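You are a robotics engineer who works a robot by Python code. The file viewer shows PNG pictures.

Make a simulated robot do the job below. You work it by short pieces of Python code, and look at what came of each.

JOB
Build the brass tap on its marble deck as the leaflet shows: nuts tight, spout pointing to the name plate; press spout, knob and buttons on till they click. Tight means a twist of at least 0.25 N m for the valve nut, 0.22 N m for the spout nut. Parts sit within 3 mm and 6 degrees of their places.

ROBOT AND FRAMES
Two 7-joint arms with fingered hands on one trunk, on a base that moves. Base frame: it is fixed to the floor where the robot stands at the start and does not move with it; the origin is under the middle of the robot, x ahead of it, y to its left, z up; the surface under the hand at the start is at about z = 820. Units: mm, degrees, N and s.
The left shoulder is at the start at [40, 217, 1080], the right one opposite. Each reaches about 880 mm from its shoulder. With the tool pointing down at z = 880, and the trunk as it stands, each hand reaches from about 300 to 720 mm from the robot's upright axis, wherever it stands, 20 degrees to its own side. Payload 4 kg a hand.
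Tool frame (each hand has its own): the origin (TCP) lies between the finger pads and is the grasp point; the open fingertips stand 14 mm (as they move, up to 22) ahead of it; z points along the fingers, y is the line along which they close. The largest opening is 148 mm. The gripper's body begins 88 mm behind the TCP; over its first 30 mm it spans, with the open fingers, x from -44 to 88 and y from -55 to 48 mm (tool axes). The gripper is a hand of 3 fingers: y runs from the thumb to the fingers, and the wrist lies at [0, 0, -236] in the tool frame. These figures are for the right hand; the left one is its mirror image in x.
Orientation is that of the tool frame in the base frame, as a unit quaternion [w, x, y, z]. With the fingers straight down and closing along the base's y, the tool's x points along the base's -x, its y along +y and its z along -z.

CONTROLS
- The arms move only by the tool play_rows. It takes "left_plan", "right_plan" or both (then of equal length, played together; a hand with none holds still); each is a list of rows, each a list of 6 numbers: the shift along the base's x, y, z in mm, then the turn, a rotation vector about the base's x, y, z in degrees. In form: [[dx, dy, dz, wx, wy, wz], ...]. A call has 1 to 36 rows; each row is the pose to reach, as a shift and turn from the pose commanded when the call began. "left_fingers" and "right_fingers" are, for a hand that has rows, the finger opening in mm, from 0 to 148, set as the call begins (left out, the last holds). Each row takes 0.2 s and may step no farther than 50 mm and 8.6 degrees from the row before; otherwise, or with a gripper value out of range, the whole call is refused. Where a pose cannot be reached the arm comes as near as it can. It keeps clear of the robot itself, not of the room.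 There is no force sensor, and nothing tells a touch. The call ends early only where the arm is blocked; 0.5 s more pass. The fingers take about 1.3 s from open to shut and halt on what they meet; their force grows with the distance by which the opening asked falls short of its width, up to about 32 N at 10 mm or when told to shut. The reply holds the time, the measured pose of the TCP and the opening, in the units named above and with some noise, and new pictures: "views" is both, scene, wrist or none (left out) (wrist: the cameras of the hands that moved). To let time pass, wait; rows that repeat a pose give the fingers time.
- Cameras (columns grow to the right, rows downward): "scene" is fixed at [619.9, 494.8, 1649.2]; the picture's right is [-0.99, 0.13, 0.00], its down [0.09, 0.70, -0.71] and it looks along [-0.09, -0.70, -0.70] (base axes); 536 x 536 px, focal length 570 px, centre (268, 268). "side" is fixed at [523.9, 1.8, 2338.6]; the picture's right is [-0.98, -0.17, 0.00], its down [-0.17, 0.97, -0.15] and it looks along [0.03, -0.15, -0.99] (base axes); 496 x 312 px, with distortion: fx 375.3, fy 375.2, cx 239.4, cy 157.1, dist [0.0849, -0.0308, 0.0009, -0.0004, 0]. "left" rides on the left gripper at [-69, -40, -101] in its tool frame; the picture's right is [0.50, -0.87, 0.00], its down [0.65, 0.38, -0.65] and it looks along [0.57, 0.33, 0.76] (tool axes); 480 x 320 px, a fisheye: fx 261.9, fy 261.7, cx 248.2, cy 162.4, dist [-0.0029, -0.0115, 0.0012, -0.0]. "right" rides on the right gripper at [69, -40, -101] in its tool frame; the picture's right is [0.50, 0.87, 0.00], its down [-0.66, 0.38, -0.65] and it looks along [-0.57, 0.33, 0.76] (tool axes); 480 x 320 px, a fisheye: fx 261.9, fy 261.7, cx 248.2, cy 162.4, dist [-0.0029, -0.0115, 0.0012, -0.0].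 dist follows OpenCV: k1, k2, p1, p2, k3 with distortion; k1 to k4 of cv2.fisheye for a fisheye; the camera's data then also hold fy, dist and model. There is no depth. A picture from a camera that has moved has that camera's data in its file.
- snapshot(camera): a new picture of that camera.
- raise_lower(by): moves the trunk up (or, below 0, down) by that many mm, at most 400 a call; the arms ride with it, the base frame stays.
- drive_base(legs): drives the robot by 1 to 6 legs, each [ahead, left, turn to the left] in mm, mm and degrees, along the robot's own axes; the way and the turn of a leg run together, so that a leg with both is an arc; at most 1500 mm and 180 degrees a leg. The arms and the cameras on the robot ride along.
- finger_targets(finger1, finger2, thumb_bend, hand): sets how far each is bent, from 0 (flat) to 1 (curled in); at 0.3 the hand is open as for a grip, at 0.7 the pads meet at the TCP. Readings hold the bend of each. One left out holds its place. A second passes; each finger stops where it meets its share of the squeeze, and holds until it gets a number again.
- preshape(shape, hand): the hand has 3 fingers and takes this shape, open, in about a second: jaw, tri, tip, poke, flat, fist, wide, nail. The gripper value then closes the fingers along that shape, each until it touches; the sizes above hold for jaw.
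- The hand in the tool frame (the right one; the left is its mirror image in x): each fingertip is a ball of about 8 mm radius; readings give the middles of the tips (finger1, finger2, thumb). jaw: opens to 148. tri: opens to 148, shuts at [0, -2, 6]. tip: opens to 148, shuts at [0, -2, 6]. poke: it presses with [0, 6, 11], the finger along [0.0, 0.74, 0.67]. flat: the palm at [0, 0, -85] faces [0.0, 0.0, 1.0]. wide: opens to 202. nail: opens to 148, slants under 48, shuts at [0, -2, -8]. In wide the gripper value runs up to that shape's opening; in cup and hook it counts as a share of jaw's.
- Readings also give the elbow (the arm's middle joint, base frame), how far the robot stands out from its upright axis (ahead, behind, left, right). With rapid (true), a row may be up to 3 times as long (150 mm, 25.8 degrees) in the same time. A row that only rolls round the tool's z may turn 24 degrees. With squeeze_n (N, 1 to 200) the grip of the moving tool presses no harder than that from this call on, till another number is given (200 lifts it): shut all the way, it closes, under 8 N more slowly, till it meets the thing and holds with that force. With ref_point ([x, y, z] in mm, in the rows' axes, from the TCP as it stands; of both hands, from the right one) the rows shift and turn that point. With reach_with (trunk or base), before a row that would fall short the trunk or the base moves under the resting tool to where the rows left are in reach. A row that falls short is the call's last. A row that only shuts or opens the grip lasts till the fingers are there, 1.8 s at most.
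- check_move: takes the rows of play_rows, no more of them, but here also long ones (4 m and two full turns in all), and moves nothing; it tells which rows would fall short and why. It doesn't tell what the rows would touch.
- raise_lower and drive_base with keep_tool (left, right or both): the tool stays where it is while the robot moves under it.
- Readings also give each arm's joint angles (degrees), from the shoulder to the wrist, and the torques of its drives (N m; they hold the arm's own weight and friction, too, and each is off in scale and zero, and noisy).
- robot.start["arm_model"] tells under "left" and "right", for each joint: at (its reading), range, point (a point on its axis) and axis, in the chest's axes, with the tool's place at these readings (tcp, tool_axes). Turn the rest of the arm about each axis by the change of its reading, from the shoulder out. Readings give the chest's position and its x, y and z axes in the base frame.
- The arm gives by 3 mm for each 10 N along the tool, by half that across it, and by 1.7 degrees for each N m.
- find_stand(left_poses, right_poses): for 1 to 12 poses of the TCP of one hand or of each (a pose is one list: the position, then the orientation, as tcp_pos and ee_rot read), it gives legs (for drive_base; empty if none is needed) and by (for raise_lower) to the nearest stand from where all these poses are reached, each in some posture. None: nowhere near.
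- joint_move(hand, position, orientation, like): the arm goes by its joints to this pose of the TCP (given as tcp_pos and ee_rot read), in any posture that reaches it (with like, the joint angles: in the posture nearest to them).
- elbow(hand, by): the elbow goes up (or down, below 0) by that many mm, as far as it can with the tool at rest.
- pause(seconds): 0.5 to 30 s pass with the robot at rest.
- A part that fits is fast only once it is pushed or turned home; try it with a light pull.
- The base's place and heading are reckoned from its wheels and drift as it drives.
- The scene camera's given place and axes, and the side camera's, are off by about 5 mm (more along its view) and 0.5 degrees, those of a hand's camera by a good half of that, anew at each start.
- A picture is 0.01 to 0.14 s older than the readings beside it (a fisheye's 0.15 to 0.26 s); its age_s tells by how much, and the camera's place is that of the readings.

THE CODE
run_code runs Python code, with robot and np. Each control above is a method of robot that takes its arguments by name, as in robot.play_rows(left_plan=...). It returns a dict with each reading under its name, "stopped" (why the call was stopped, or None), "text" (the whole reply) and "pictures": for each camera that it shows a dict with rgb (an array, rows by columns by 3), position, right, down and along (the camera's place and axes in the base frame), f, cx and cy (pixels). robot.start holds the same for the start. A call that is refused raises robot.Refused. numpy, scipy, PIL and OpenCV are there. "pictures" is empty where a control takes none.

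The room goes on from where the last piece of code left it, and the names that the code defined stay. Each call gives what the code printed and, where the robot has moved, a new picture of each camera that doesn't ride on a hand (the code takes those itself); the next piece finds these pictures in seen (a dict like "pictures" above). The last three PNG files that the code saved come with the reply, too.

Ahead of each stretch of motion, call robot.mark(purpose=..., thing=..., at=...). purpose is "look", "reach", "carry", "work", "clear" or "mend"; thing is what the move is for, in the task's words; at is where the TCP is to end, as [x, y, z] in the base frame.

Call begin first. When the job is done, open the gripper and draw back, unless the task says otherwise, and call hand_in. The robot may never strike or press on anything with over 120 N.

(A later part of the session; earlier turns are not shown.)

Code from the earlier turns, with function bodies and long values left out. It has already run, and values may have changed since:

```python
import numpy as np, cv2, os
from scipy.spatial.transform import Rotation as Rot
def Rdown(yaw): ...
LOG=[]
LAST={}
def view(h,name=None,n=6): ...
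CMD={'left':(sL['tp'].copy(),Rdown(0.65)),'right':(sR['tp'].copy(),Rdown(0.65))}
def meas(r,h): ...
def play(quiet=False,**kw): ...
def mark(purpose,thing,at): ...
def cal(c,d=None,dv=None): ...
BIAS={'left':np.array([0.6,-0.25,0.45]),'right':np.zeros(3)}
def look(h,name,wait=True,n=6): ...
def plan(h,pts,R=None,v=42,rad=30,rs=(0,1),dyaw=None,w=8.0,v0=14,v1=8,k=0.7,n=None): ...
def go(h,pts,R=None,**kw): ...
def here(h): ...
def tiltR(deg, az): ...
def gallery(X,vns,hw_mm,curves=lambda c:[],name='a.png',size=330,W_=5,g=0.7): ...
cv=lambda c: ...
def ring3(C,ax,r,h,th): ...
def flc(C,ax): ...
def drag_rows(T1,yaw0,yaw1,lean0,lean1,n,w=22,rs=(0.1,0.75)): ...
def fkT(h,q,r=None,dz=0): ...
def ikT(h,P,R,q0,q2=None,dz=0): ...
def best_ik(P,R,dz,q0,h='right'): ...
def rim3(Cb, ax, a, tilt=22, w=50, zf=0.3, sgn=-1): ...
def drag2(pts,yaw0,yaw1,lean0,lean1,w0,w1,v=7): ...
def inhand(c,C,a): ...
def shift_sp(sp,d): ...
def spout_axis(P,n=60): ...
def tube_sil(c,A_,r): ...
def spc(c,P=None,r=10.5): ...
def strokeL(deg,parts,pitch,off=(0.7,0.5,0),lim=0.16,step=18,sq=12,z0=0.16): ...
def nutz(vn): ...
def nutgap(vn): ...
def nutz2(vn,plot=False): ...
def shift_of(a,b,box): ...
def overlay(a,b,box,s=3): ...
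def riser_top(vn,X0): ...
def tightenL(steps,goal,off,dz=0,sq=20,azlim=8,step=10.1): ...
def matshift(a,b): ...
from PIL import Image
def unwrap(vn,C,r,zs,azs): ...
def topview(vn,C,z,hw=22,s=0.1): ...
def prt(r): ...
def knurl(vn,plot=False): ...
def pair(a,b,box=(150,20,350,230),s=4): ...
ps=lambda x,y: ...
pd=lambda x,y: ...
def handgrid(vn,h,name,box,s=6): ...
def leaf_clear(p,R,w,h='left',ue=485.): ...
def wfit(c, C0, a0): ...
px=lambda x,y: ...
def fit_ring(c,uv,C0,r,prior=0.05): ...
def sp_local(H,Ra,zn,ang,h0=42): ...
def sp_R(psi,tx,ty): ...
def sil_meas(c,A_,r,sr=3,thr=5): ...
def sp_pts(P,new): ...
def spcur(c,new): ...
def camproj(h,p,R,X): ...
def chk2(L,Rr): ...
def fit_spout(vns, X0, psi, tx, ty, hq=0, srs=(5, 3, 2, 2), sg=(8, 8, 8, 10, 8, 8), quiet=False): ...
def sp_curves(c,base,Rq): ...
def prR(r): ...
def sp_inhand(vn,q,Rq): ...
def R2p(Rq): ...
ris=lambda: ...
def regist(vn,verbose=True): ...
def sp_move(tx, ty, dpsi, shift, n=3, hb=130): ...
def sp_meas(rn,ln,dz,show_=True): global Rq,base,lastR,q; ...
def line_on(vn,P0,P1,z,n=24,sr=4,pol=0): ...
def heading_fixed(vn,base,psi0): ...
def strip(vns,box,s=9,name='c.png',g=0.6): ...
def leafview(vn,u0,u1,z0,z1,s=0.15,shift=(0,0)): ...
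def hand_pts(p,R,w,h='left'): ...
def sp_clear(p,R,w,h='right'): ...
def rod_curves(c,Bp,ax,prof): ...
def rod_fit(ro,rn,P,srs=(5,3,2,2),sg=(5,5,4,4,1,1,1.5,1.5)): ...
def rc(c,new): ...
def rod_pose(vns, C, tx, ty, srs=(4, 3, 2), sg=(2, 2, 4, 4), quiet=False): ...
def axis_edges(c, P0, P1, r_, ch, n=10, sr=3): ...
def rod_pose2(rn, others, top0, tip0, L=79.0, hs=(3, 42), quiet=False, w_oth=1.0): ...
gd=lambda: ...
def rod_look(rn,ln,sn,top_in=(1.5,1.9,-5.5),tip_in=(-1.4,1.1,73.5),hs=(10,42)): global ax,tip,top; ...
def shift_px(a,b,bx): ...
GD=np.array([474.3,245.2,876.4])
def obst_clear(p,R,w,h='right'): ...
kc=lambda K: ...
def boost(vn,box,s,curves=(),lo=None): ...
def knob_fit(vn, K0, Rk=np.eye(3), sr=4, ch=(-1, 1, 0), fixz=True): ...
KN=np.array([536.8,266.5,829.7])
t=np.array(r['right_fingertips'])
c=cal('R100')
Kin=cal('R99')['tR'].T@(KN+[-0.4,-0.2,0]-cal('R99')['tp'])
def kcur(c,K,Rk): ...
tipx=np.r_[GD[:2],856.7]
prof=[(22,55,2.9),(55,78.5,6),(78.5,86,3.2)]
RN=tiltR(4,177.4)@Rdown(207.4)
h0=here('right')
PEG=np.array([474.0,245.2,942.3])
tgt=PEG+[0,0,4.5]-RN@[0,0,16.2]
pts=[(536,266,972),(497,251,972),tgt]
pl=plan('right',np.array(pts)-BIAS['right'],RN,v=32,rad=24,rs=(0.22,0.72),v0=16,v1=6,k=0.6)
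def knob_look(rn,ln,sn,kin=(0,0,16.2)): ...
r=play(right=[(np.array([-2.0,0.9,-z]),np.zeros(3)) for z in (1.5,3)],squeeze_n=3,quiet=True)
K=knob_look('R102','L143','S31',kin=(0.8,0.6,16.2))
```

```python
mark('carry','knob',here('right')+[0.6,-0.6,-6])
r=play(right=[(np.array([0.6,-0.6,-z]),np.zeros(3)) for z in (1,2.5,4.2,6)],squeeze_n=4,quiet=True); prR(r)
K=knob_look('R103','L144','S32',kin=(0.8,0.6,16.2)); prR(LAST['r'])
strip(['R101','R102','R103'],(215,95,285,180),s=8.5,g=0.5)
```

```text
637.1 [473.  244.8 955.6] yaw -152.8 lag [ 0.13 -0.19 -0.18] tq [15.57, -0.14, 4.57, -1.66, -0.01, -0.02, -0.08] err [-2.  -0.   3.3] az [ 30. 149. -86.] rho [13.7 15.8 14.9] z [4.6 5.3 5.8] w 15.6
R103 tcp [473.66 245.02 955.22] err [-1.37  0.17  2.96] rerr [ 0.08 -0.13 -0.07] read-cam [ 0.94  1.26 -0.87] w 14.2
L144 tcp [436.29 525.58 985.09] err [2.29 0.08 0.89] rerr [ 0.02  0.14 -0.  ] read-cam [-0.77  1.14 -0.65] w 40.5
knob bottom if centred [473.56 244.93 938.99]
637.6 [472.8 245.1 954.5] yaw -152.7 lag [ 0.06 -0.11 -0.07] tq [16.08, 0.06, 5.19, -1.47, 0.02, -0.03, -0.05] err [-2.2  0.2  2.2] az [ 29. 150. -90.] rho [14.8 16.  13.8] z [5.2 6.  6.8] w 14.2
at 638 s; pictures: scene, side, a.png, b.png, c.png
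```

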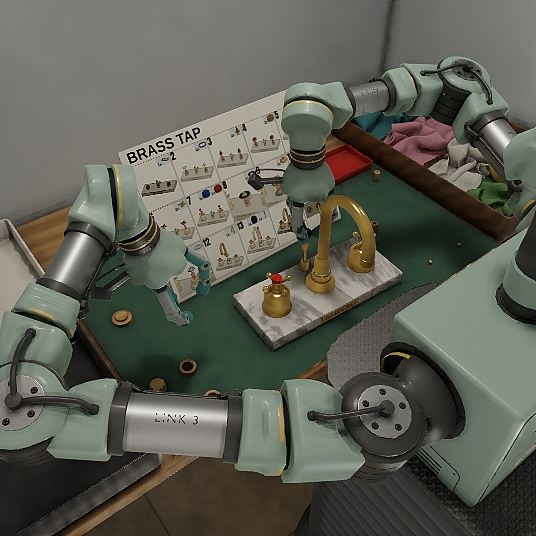

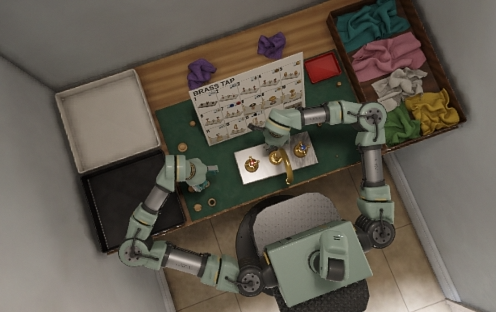

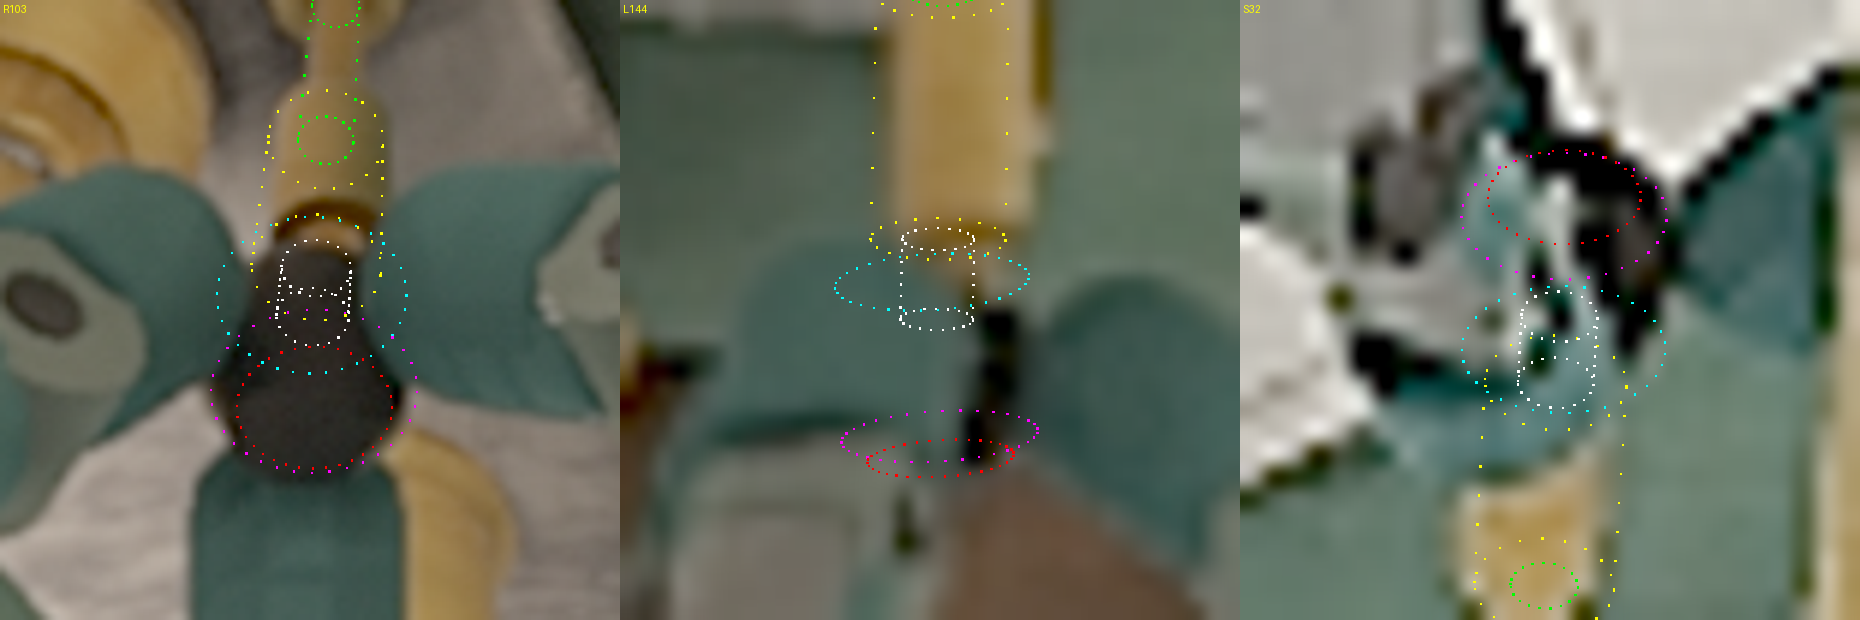

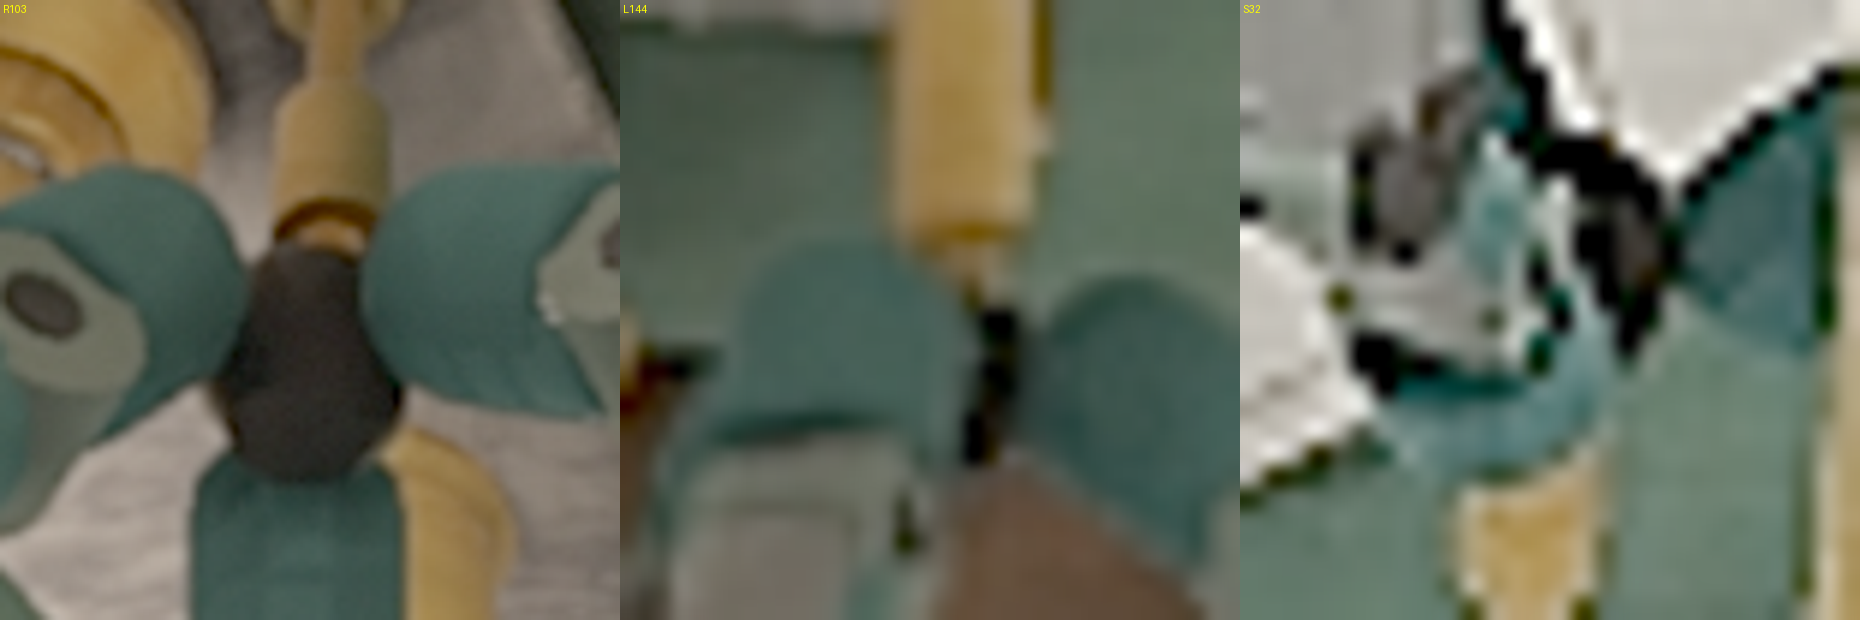

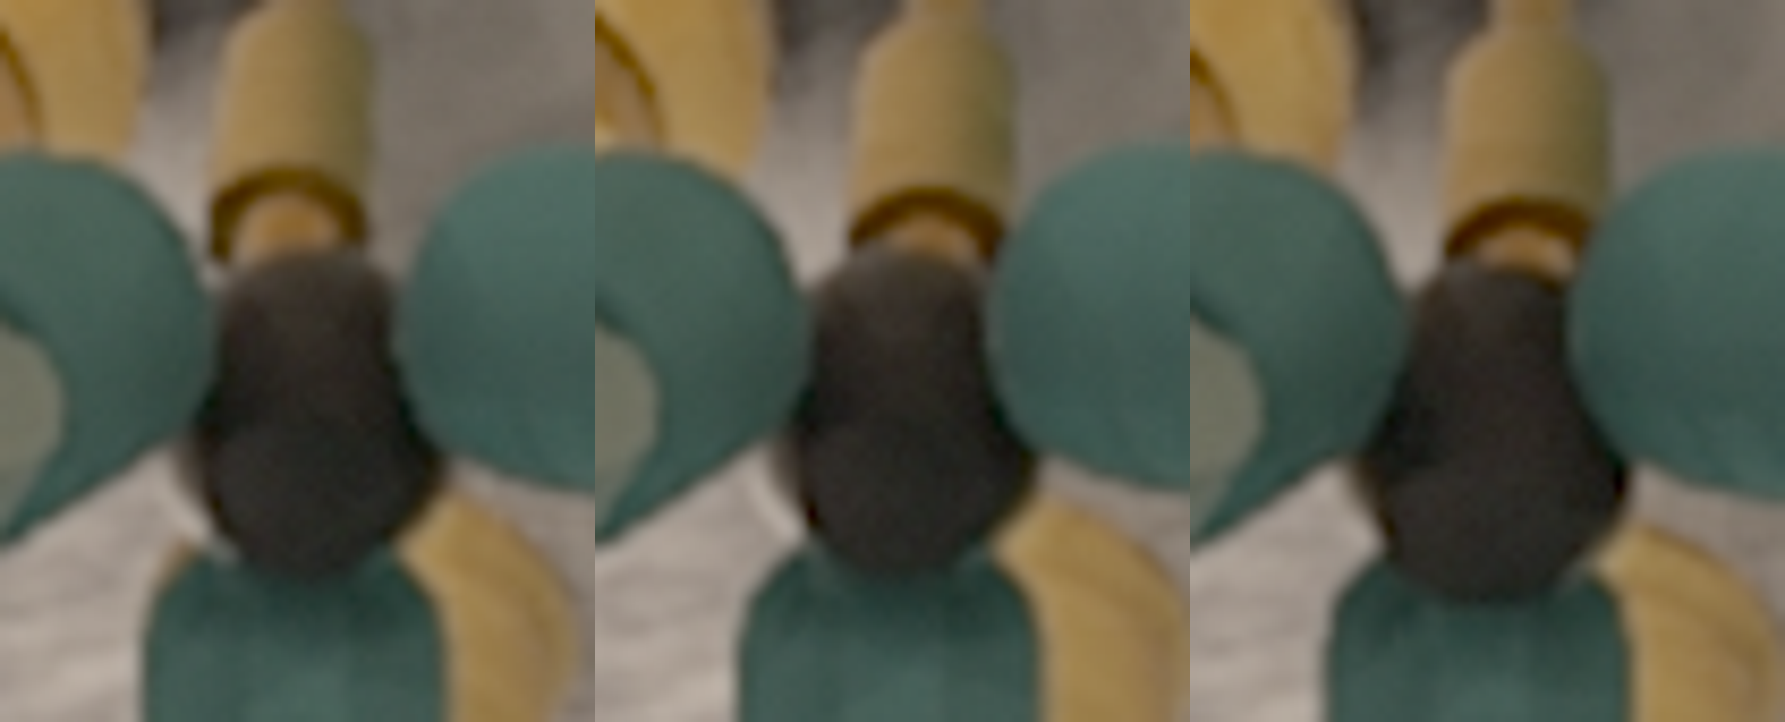

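```python
mark('mend','knob',here('right')+[1.2,0,3])
r=play(right=[(np.array([0.2,0,2.0]),np.zeros(3)),(np.array([1.2,-0.3,3.2]),np.zeros(3))],squeeze_n=3,quiet=True); prR(r)
PEG=np.array([475.5,245.3,942.3])
K=knob_look('R104','L145','S33',kin=(0.4,0.3,13.0)); prR(LAST['r'])
strip(['R102','R103','R104'],(215,95,285,180),s=8.5,g=0.4)
```

```text
638.6 [473.1 244.2 956.8] yaw -152.6 lag [-0.02 -0.03  0.08] tq [17.93, 0.37, 6.44, -1.84, 0.03, -0.02, -0.04] err [-3.1 -0.3  1.3] az [ 29. 150. -89.] rho [15.2 16.  15.2] z [6.2 6.  5.1] w 15.8
R104 tcp [474.39 243.83 957.26] err [-1.84 -0.71  1.8 ] rerr [-0.03 -0.11 -0.02] read-cam [ 0.19  2.01 -0.27] w 16.7
L145 tcp [436.35 525.66 985.13] err [2.35 0.16 0.93] rerr [ 0.02  0.13 -0.  ] read-cam [-0.78  1.14 -0.55] w 40.5
knob bottom if centred [474.   243.79 944.26]
639.2 [473.1 244.3 956.9] yaw -152.7 lag [ 0.06 -0.11 -0.03] tq [18.44, 0.46, 6.26, -2.18, 0.08, 0.02, -0.08] err [-3.1 -0.2  1.4] az [ 31. 152. -89.] rho [15.9 15.3 15.2] z [4.9 6.  5.1] w 16.7
at 639 s; pictures: scene, side, a.png, b.png, c.png
```

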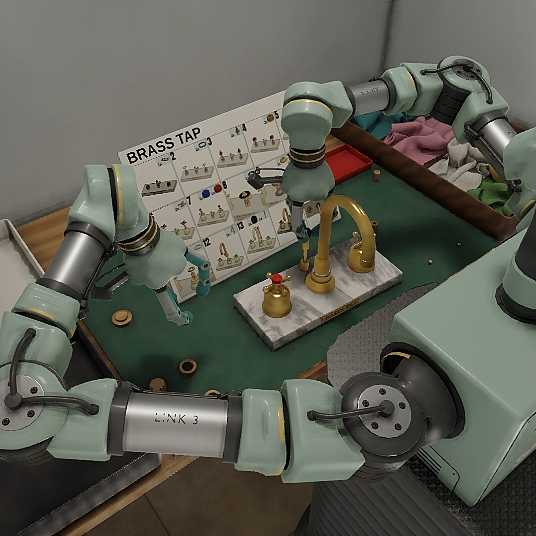

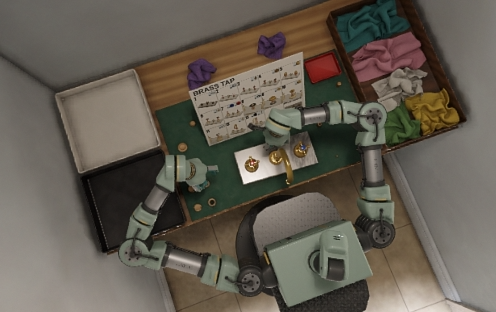

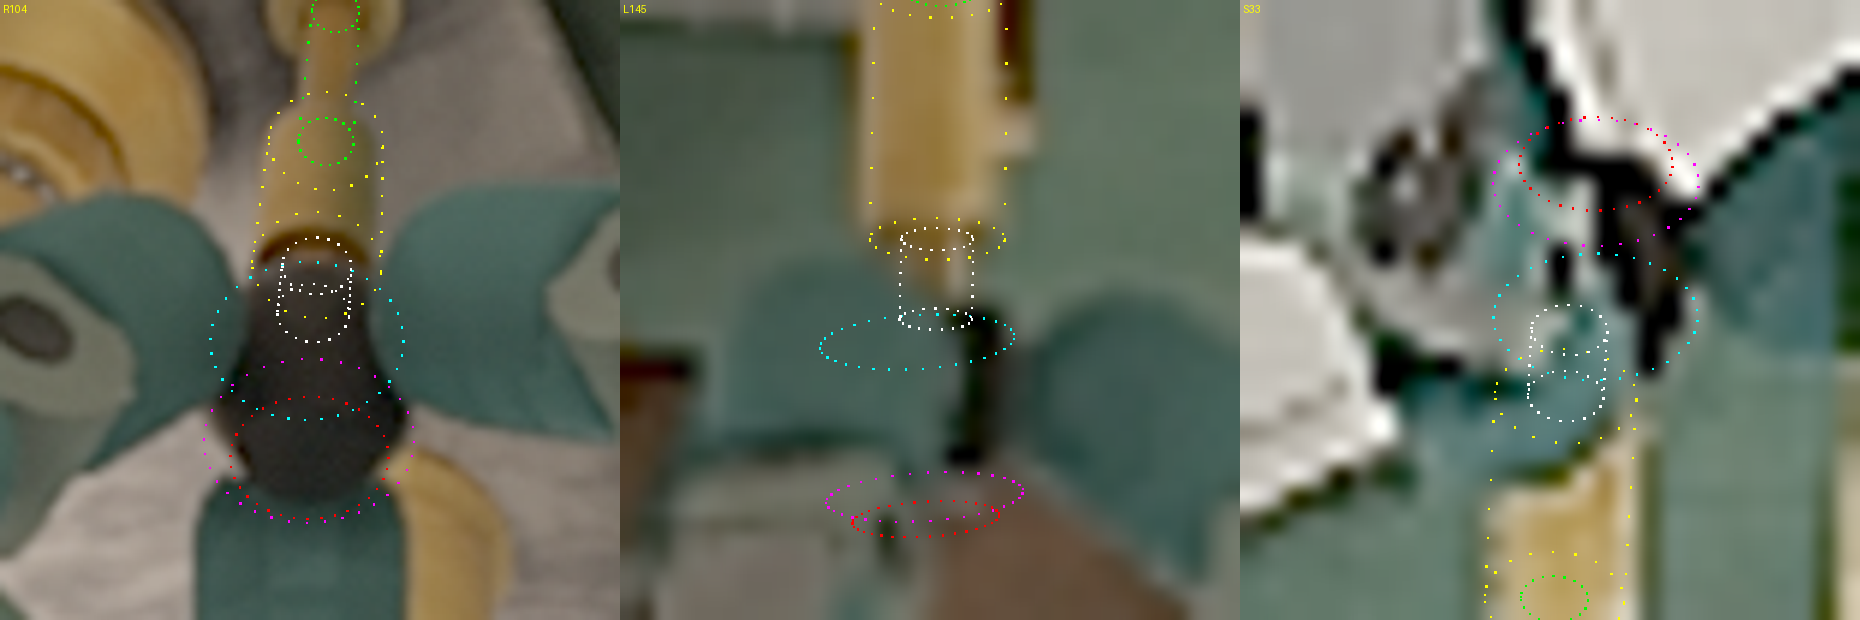

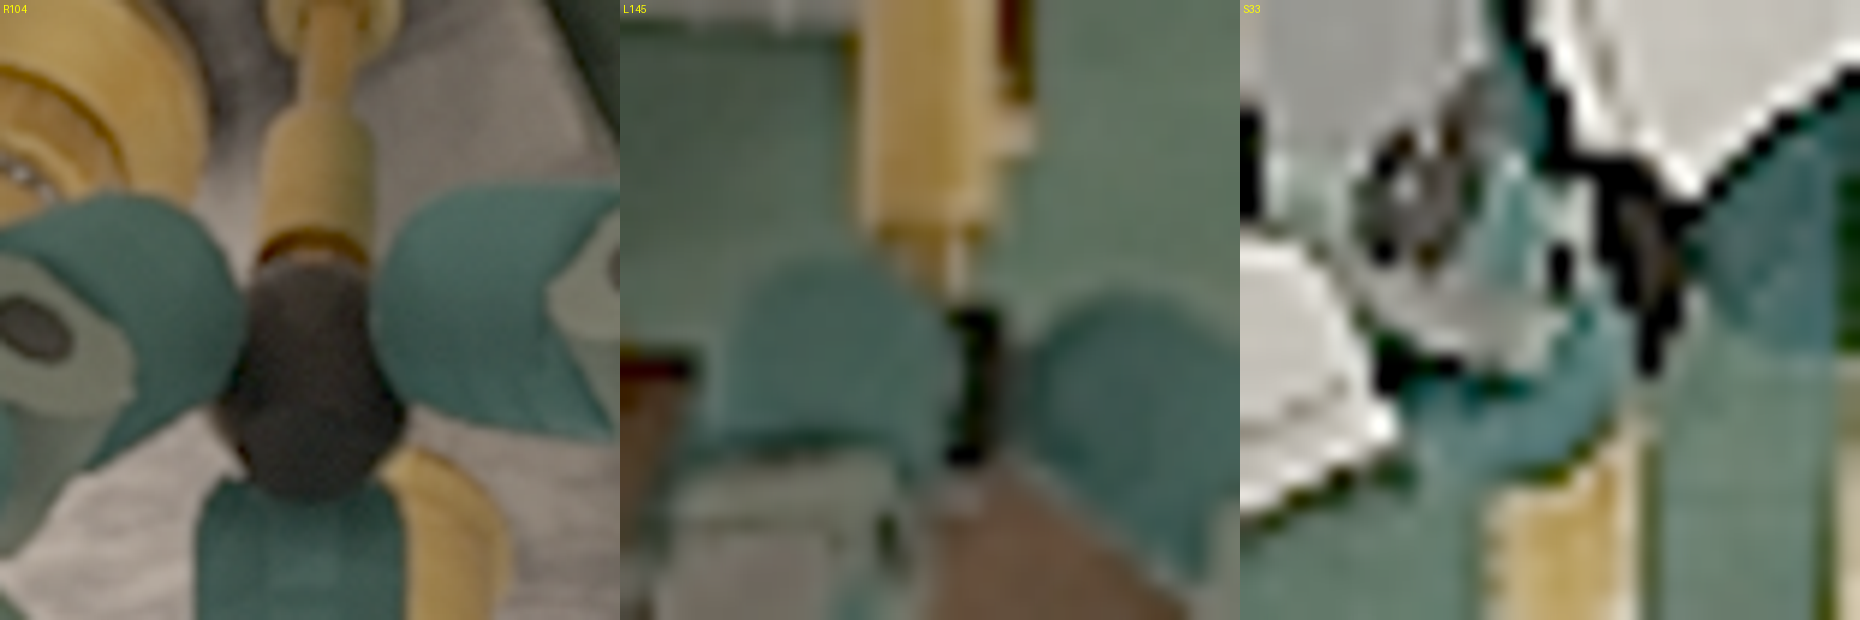

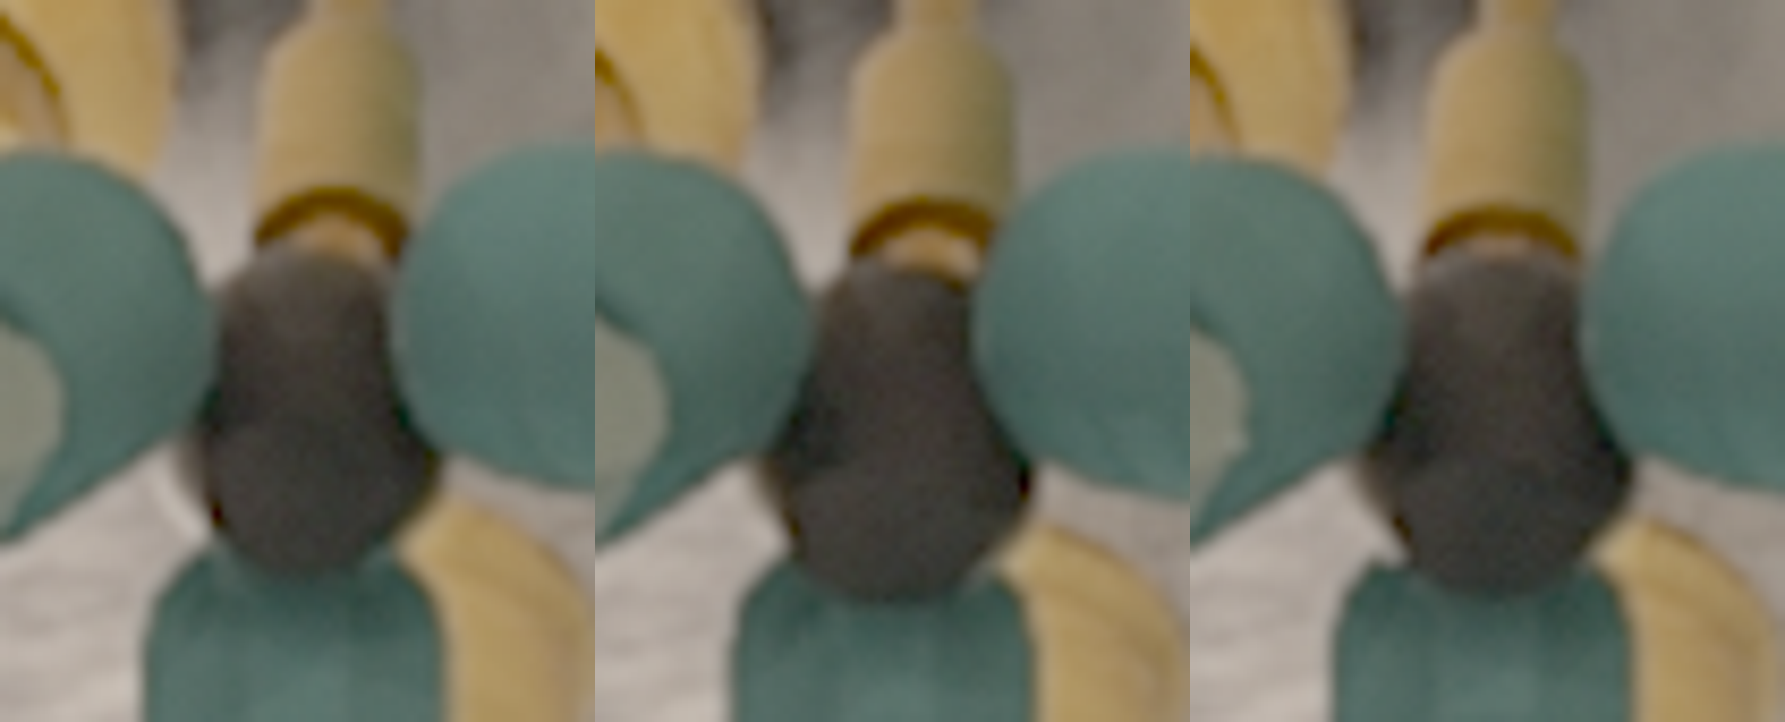

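```python
mark('work','knob',here('right')+[-0.3,0,-4.5])
r=play(right=[(np.array([-0.3,0,-z]),np.zeros(3)) for z in (1.2,2.8,4.5)],squeeze_n=7,quiet=True); prR(r)
PEG=np.array([474.3,244.2,942.3])
K=knob_look('R105','L146','S34',kin=(0.4,0.3,14.5)); prR(LAST['r'])
strip(['R103','R104','R105'],(215,95,285,180),s=8.5,g=0.4)
```

```text
640.2 [476.  244.6 952.8] yaw -152.7 lag [-0.02 -0.03 -0.03] tq [18.03, 0.75, 6.15, -1.75, 0.01, -0.09, -0.03] err [0.1 0.1 1.8] az [ 31. 149. -90.] rho [15.9 15.7 13.9] z [4.9 4.3 4.8] w 16.0
R105 tcp [475.5  243.89 953.71] err [-0.43 -0.66  2.75] rerr [ 0.02  0.01 -0.06] read-cam [ 3.28  2.17 -1.51] w 16.0
L146 tcp [436.43 525.61 985.09] err [2.43 0.11 0.89] rerr [ 0.02  0.14 -0.  ] read-cam [-0.77  1.14 -0.65] w 40.5
knob bottom if centred [474.98 243.86 939.21]
640.8 [476.1 244.5 952.6] yaw -152.7 lag [-0.02 -0.03 -0.03] tq [18.4, 0.62, 6.44, -2.09, 0.09, 0.0, -0.07] err [ 0.1 -0.1  1.6] az [ 31. 149. -90.] rho [15.9 15.7 13.9] z [4.9 4.3 4.8] w 16.0
at 641 s; pictures: scene, side, a.png, b.png, c.png
```

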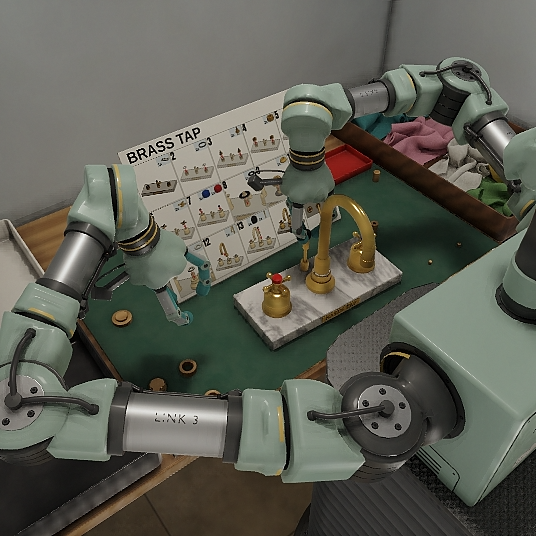

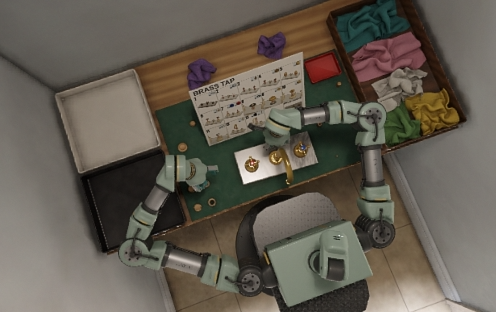

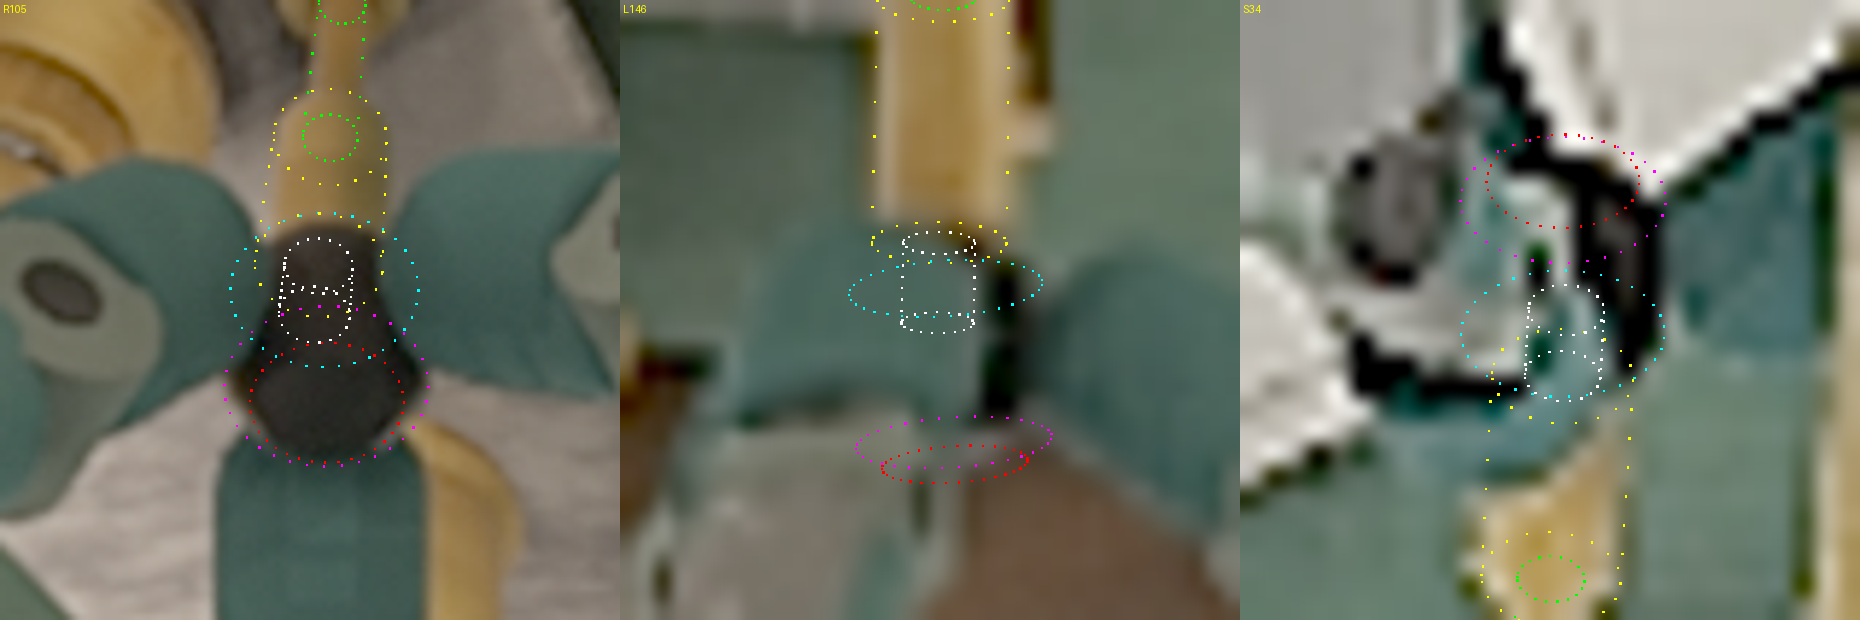

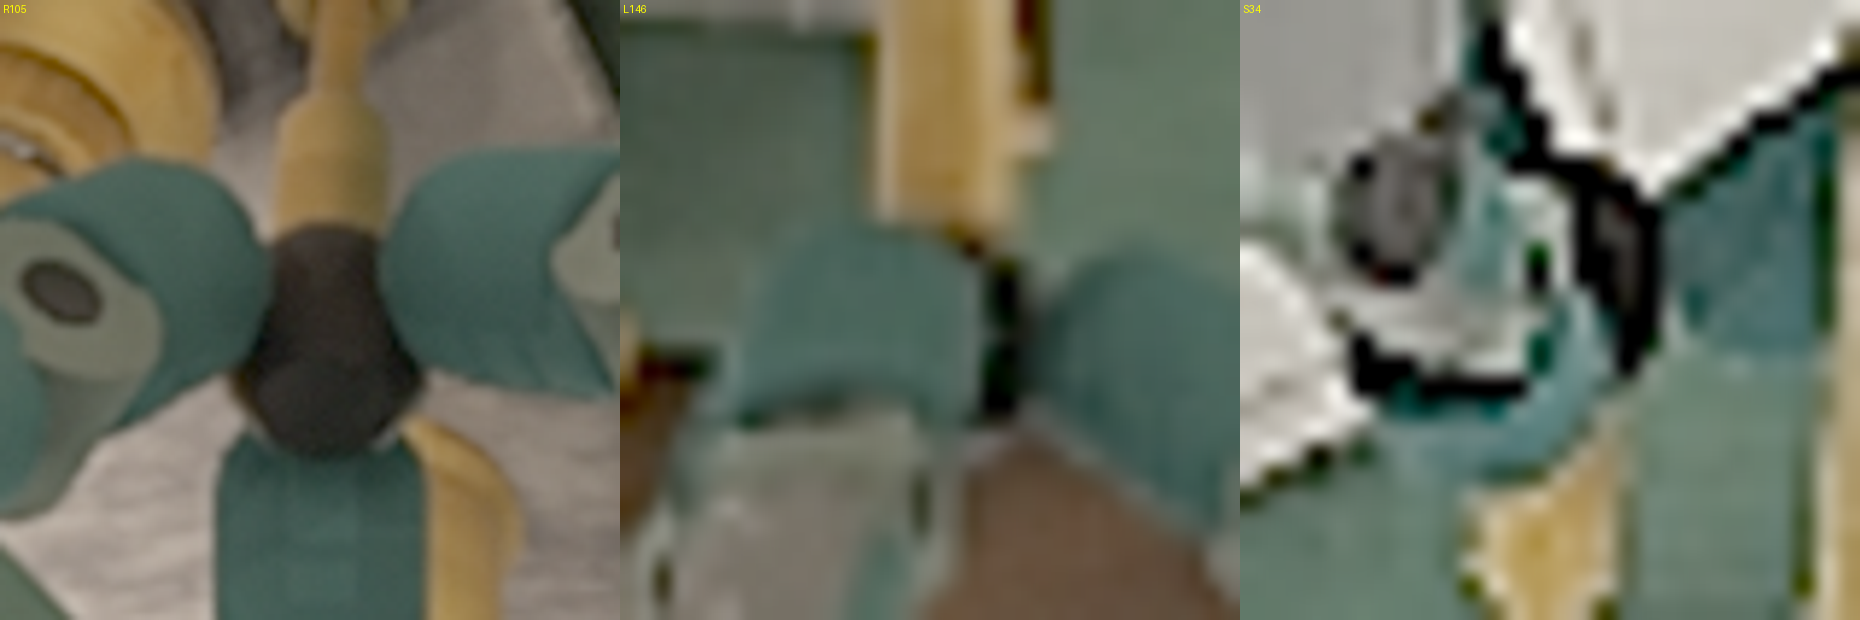

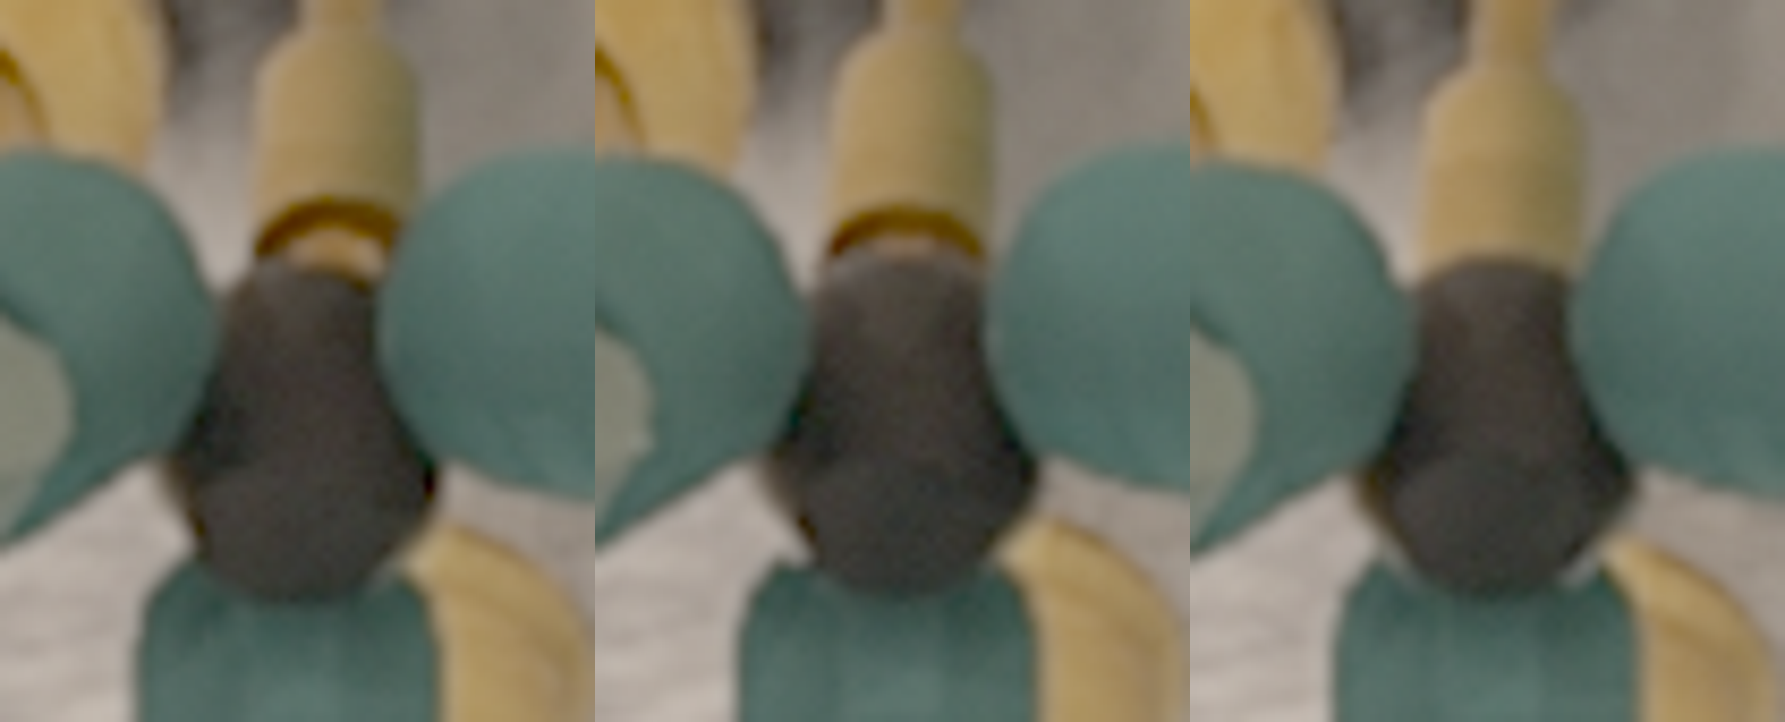

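```python
mark('work','knob',here('right')+[0,0,-11])
r=play(right=[(np.array([0,0.3,-z]),np.zeros(3)) for z in (1.0,3,7,11)],right_fingers=0,squeeze_n=12,quiet=True); prR(r)
K=knob_look('R106','L147','S35',kin=(0.4,0.3,14.5)); prR(LAST['r'])
strip(['R104','R105','R106'],(215,95,285,180),s=8.5,g=0.4)
for i in (140,141,142,143,150,151,152,153):
    r_=LOG[i]; print(i,r_['time'],meas(r_,'left')[0].round(1),r_['left_width'],r_['left_joint torques'][0])
```

```text
642.1 [474.  246.  947.4] yaw -152.7 lag [ 0.14 -0.19 -0.04] tq [12.48, 0.19, 2.86, -1.12, -0.2, -0.22, -0.01] err [-2.   1.2  7.4] az [ 28. 152. -90.] rho [14.2 14.1 13.9] z [5.1 4.5 4.8] w 16.1
R106 tcp [474.22 246.18 948.38] err [-1.71  1.33  8.42] rerr [ 0.24 -0.27 -0.02] read-cam [ 1.5   0.59 -1.47] w 16.1
L147 tcp [435.92 525.69 985.19] err [1.92 0.19 0.99] rerr [ 0.02  0.12 -0.  ] read-cam [-0.8   1.15 -0.65] w 40.5
knob bottom if centred [473.77 246.2  933.88]
642.6 [473.7 245.8 947.3] yaw -152.7 lag [ 0.3  -0.36 -0.04] tq [12.87, -0.16, 2.83, -1.16, -0.24, -0.17, -0.09] err [-2.2  1.   7.3] az [ 28. 152. -90.] rho [14.2 14.1 13.9] z [5.1 4.5 4.8] w 16.1
140 313.6 [431.4 352.2 942. ] 14.0 16.73
141 314.4 [431.6 351.9 940.9] 14.1 14.55
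142 315.1 [430.6 352.6 939.2] 14.6 12.47
143 316.8 [430.2 353.9 944.3] 12.8 17.13
150 331.5 [420.  147.3 943.5] 15.2 16.34
151 332.8 [420.  147.2 943.8] 14.1 16.55
152 334.2 [420.2 148.2 938.6] 14.2 10.76
153 336.2 [419.  149.4 945.5] 11.7 16.41
at 643 s; pictures: scene, side, a.png, b.png, c.png
```

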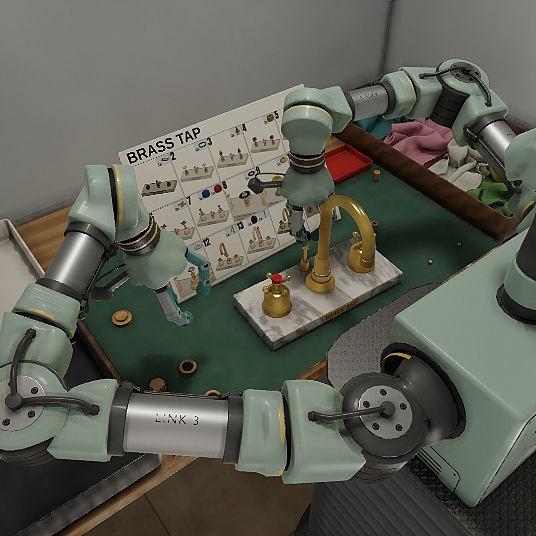

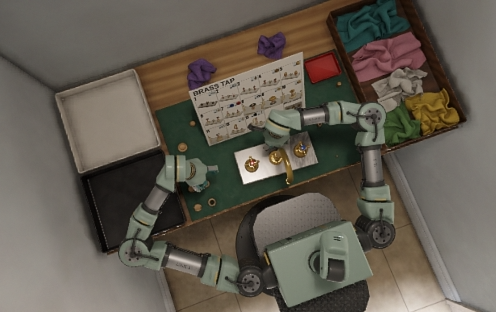

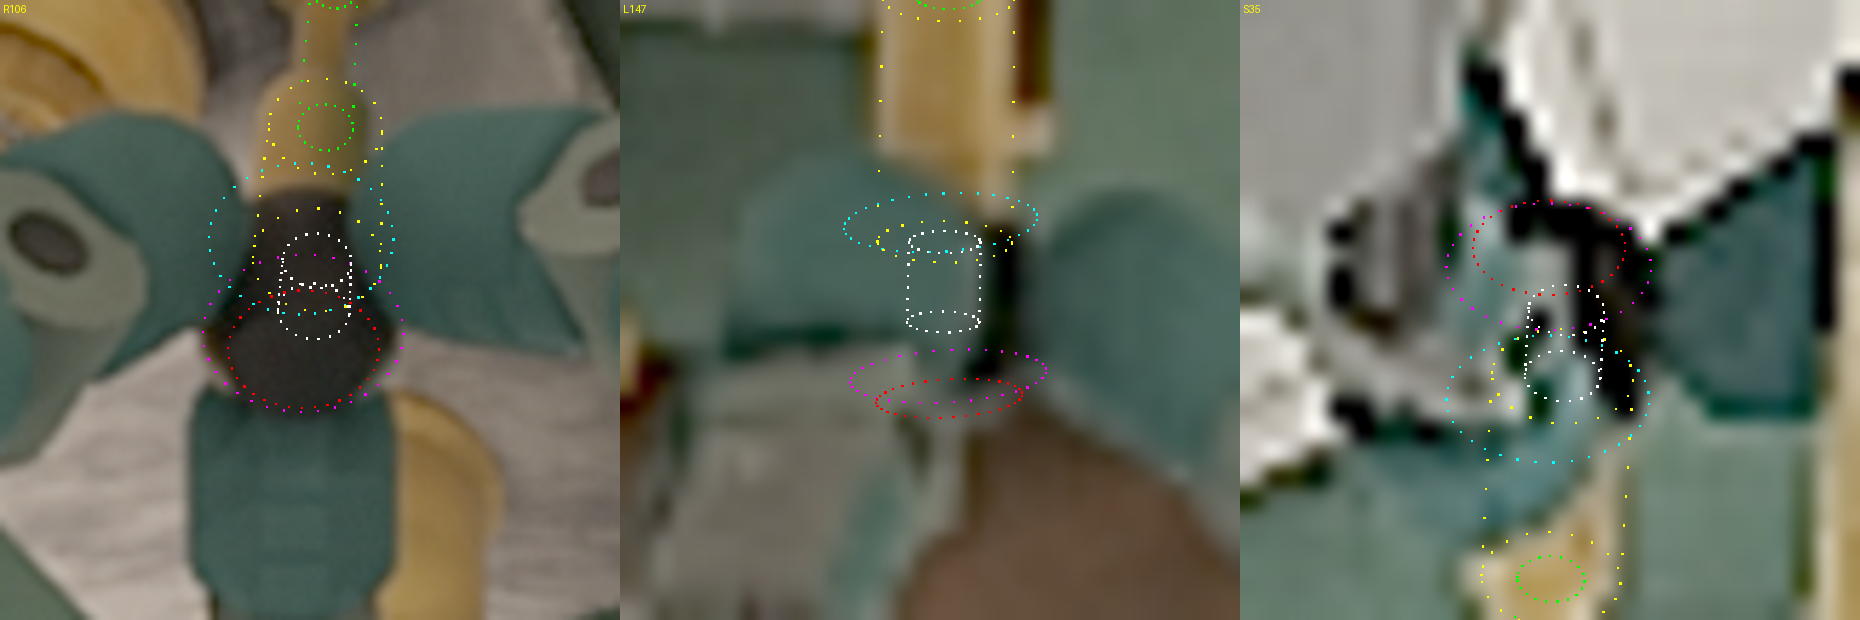

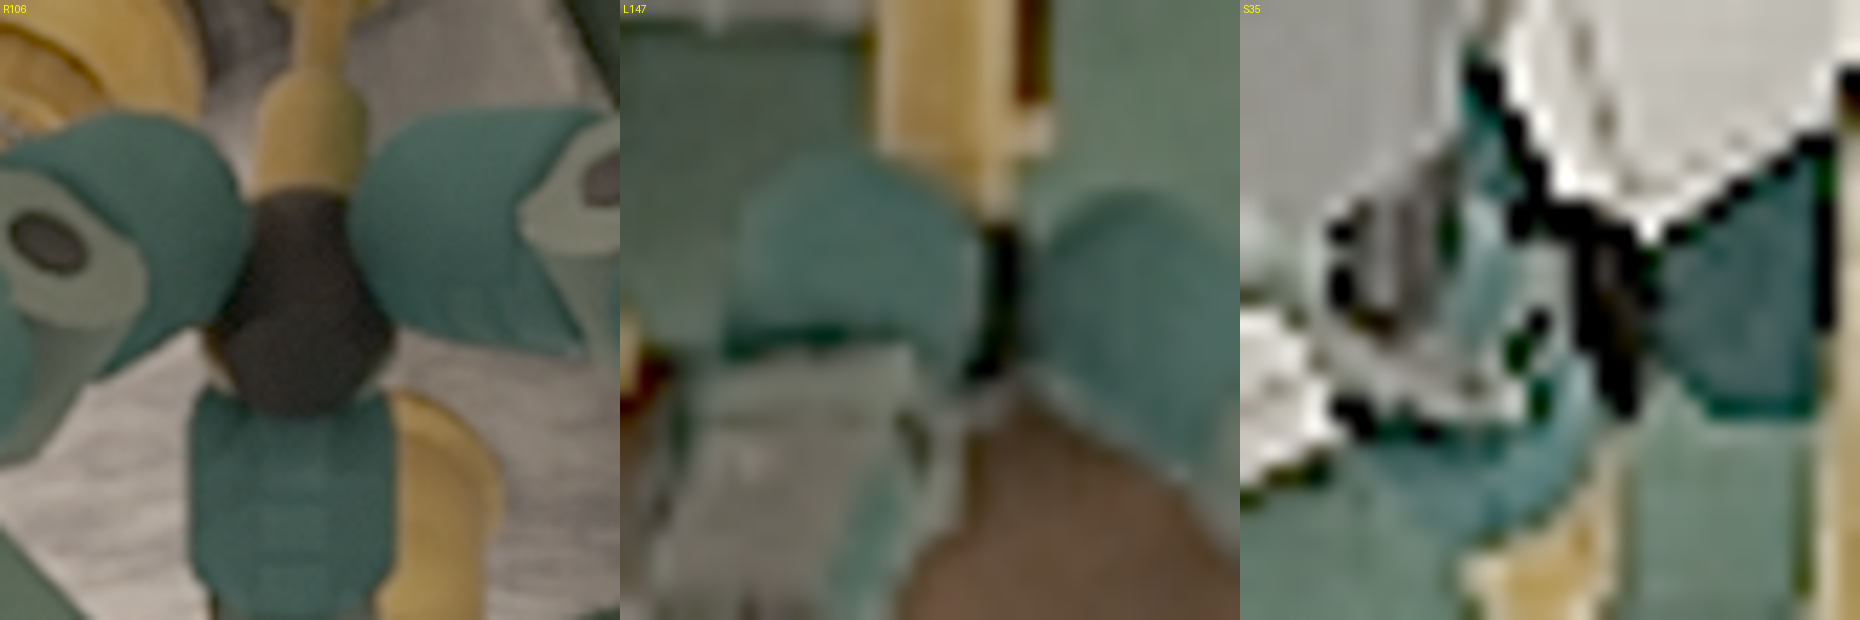

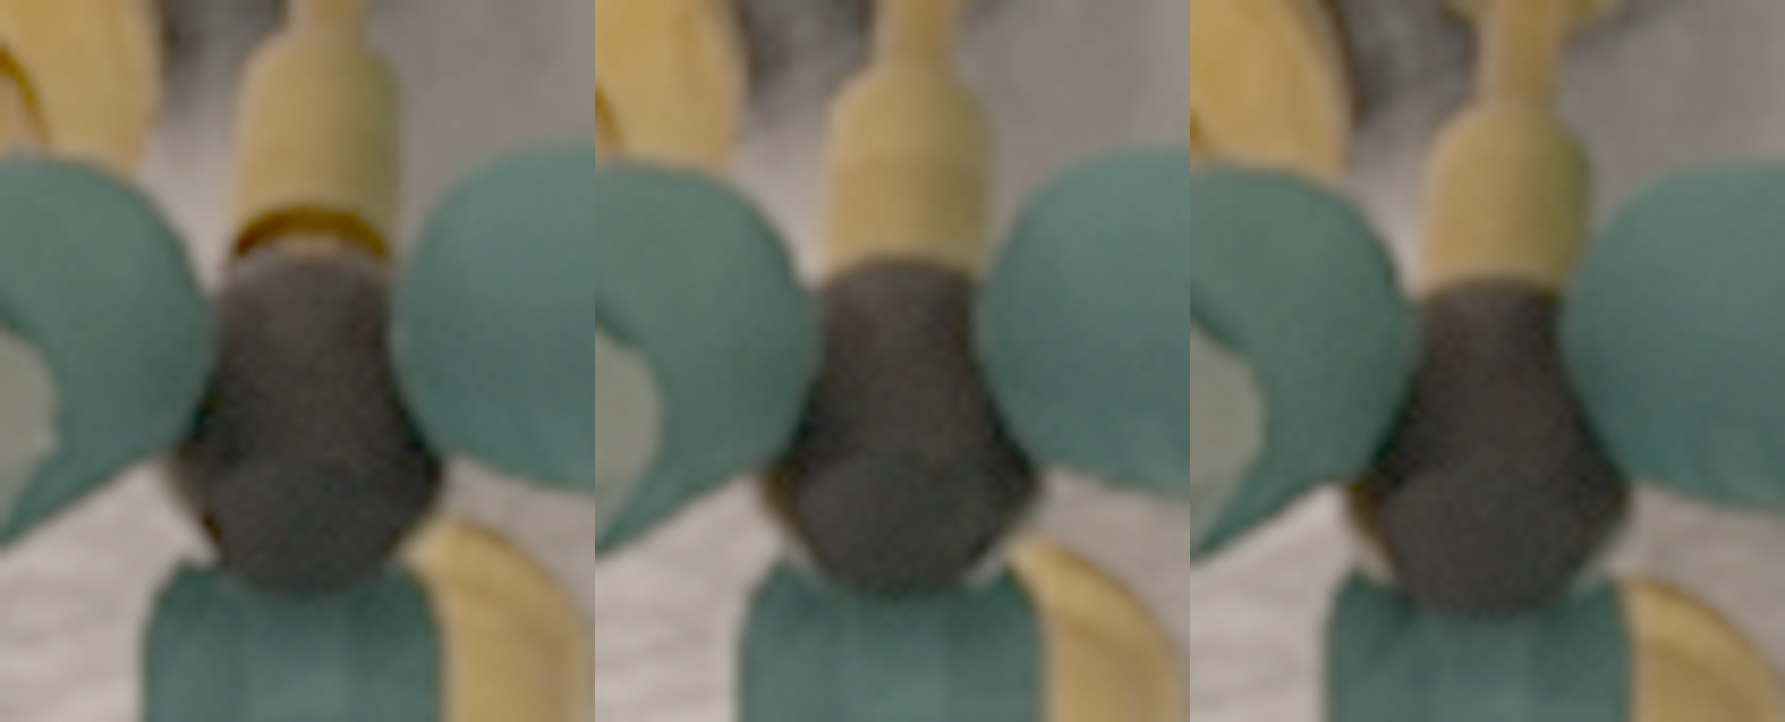

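```python
K=knob_look('R107','L148','S36',kin=(0.4,0.3,13))
print(PEG)
```

```text
R107 tcp [474.28 246.1  948.38] err [-1.65  1.25  8.42] rerr [ 0.24 -0.26 -0.02] read-cam [ 1.47  0.49 -1.47] w 16.1
L148 tcp [435.95 525.55 985.29] err [1.95 0.05 1.09] rerr [ 0.02  0.12 -0.  ] read-cam [-0.8   1.14 -0.65] w 40.5
knob bottom if centred [473.92 246.12 935.38]
[474.3 244.2 942.3]
at 643 s; pictures: scene, side, a.png, b.png
```

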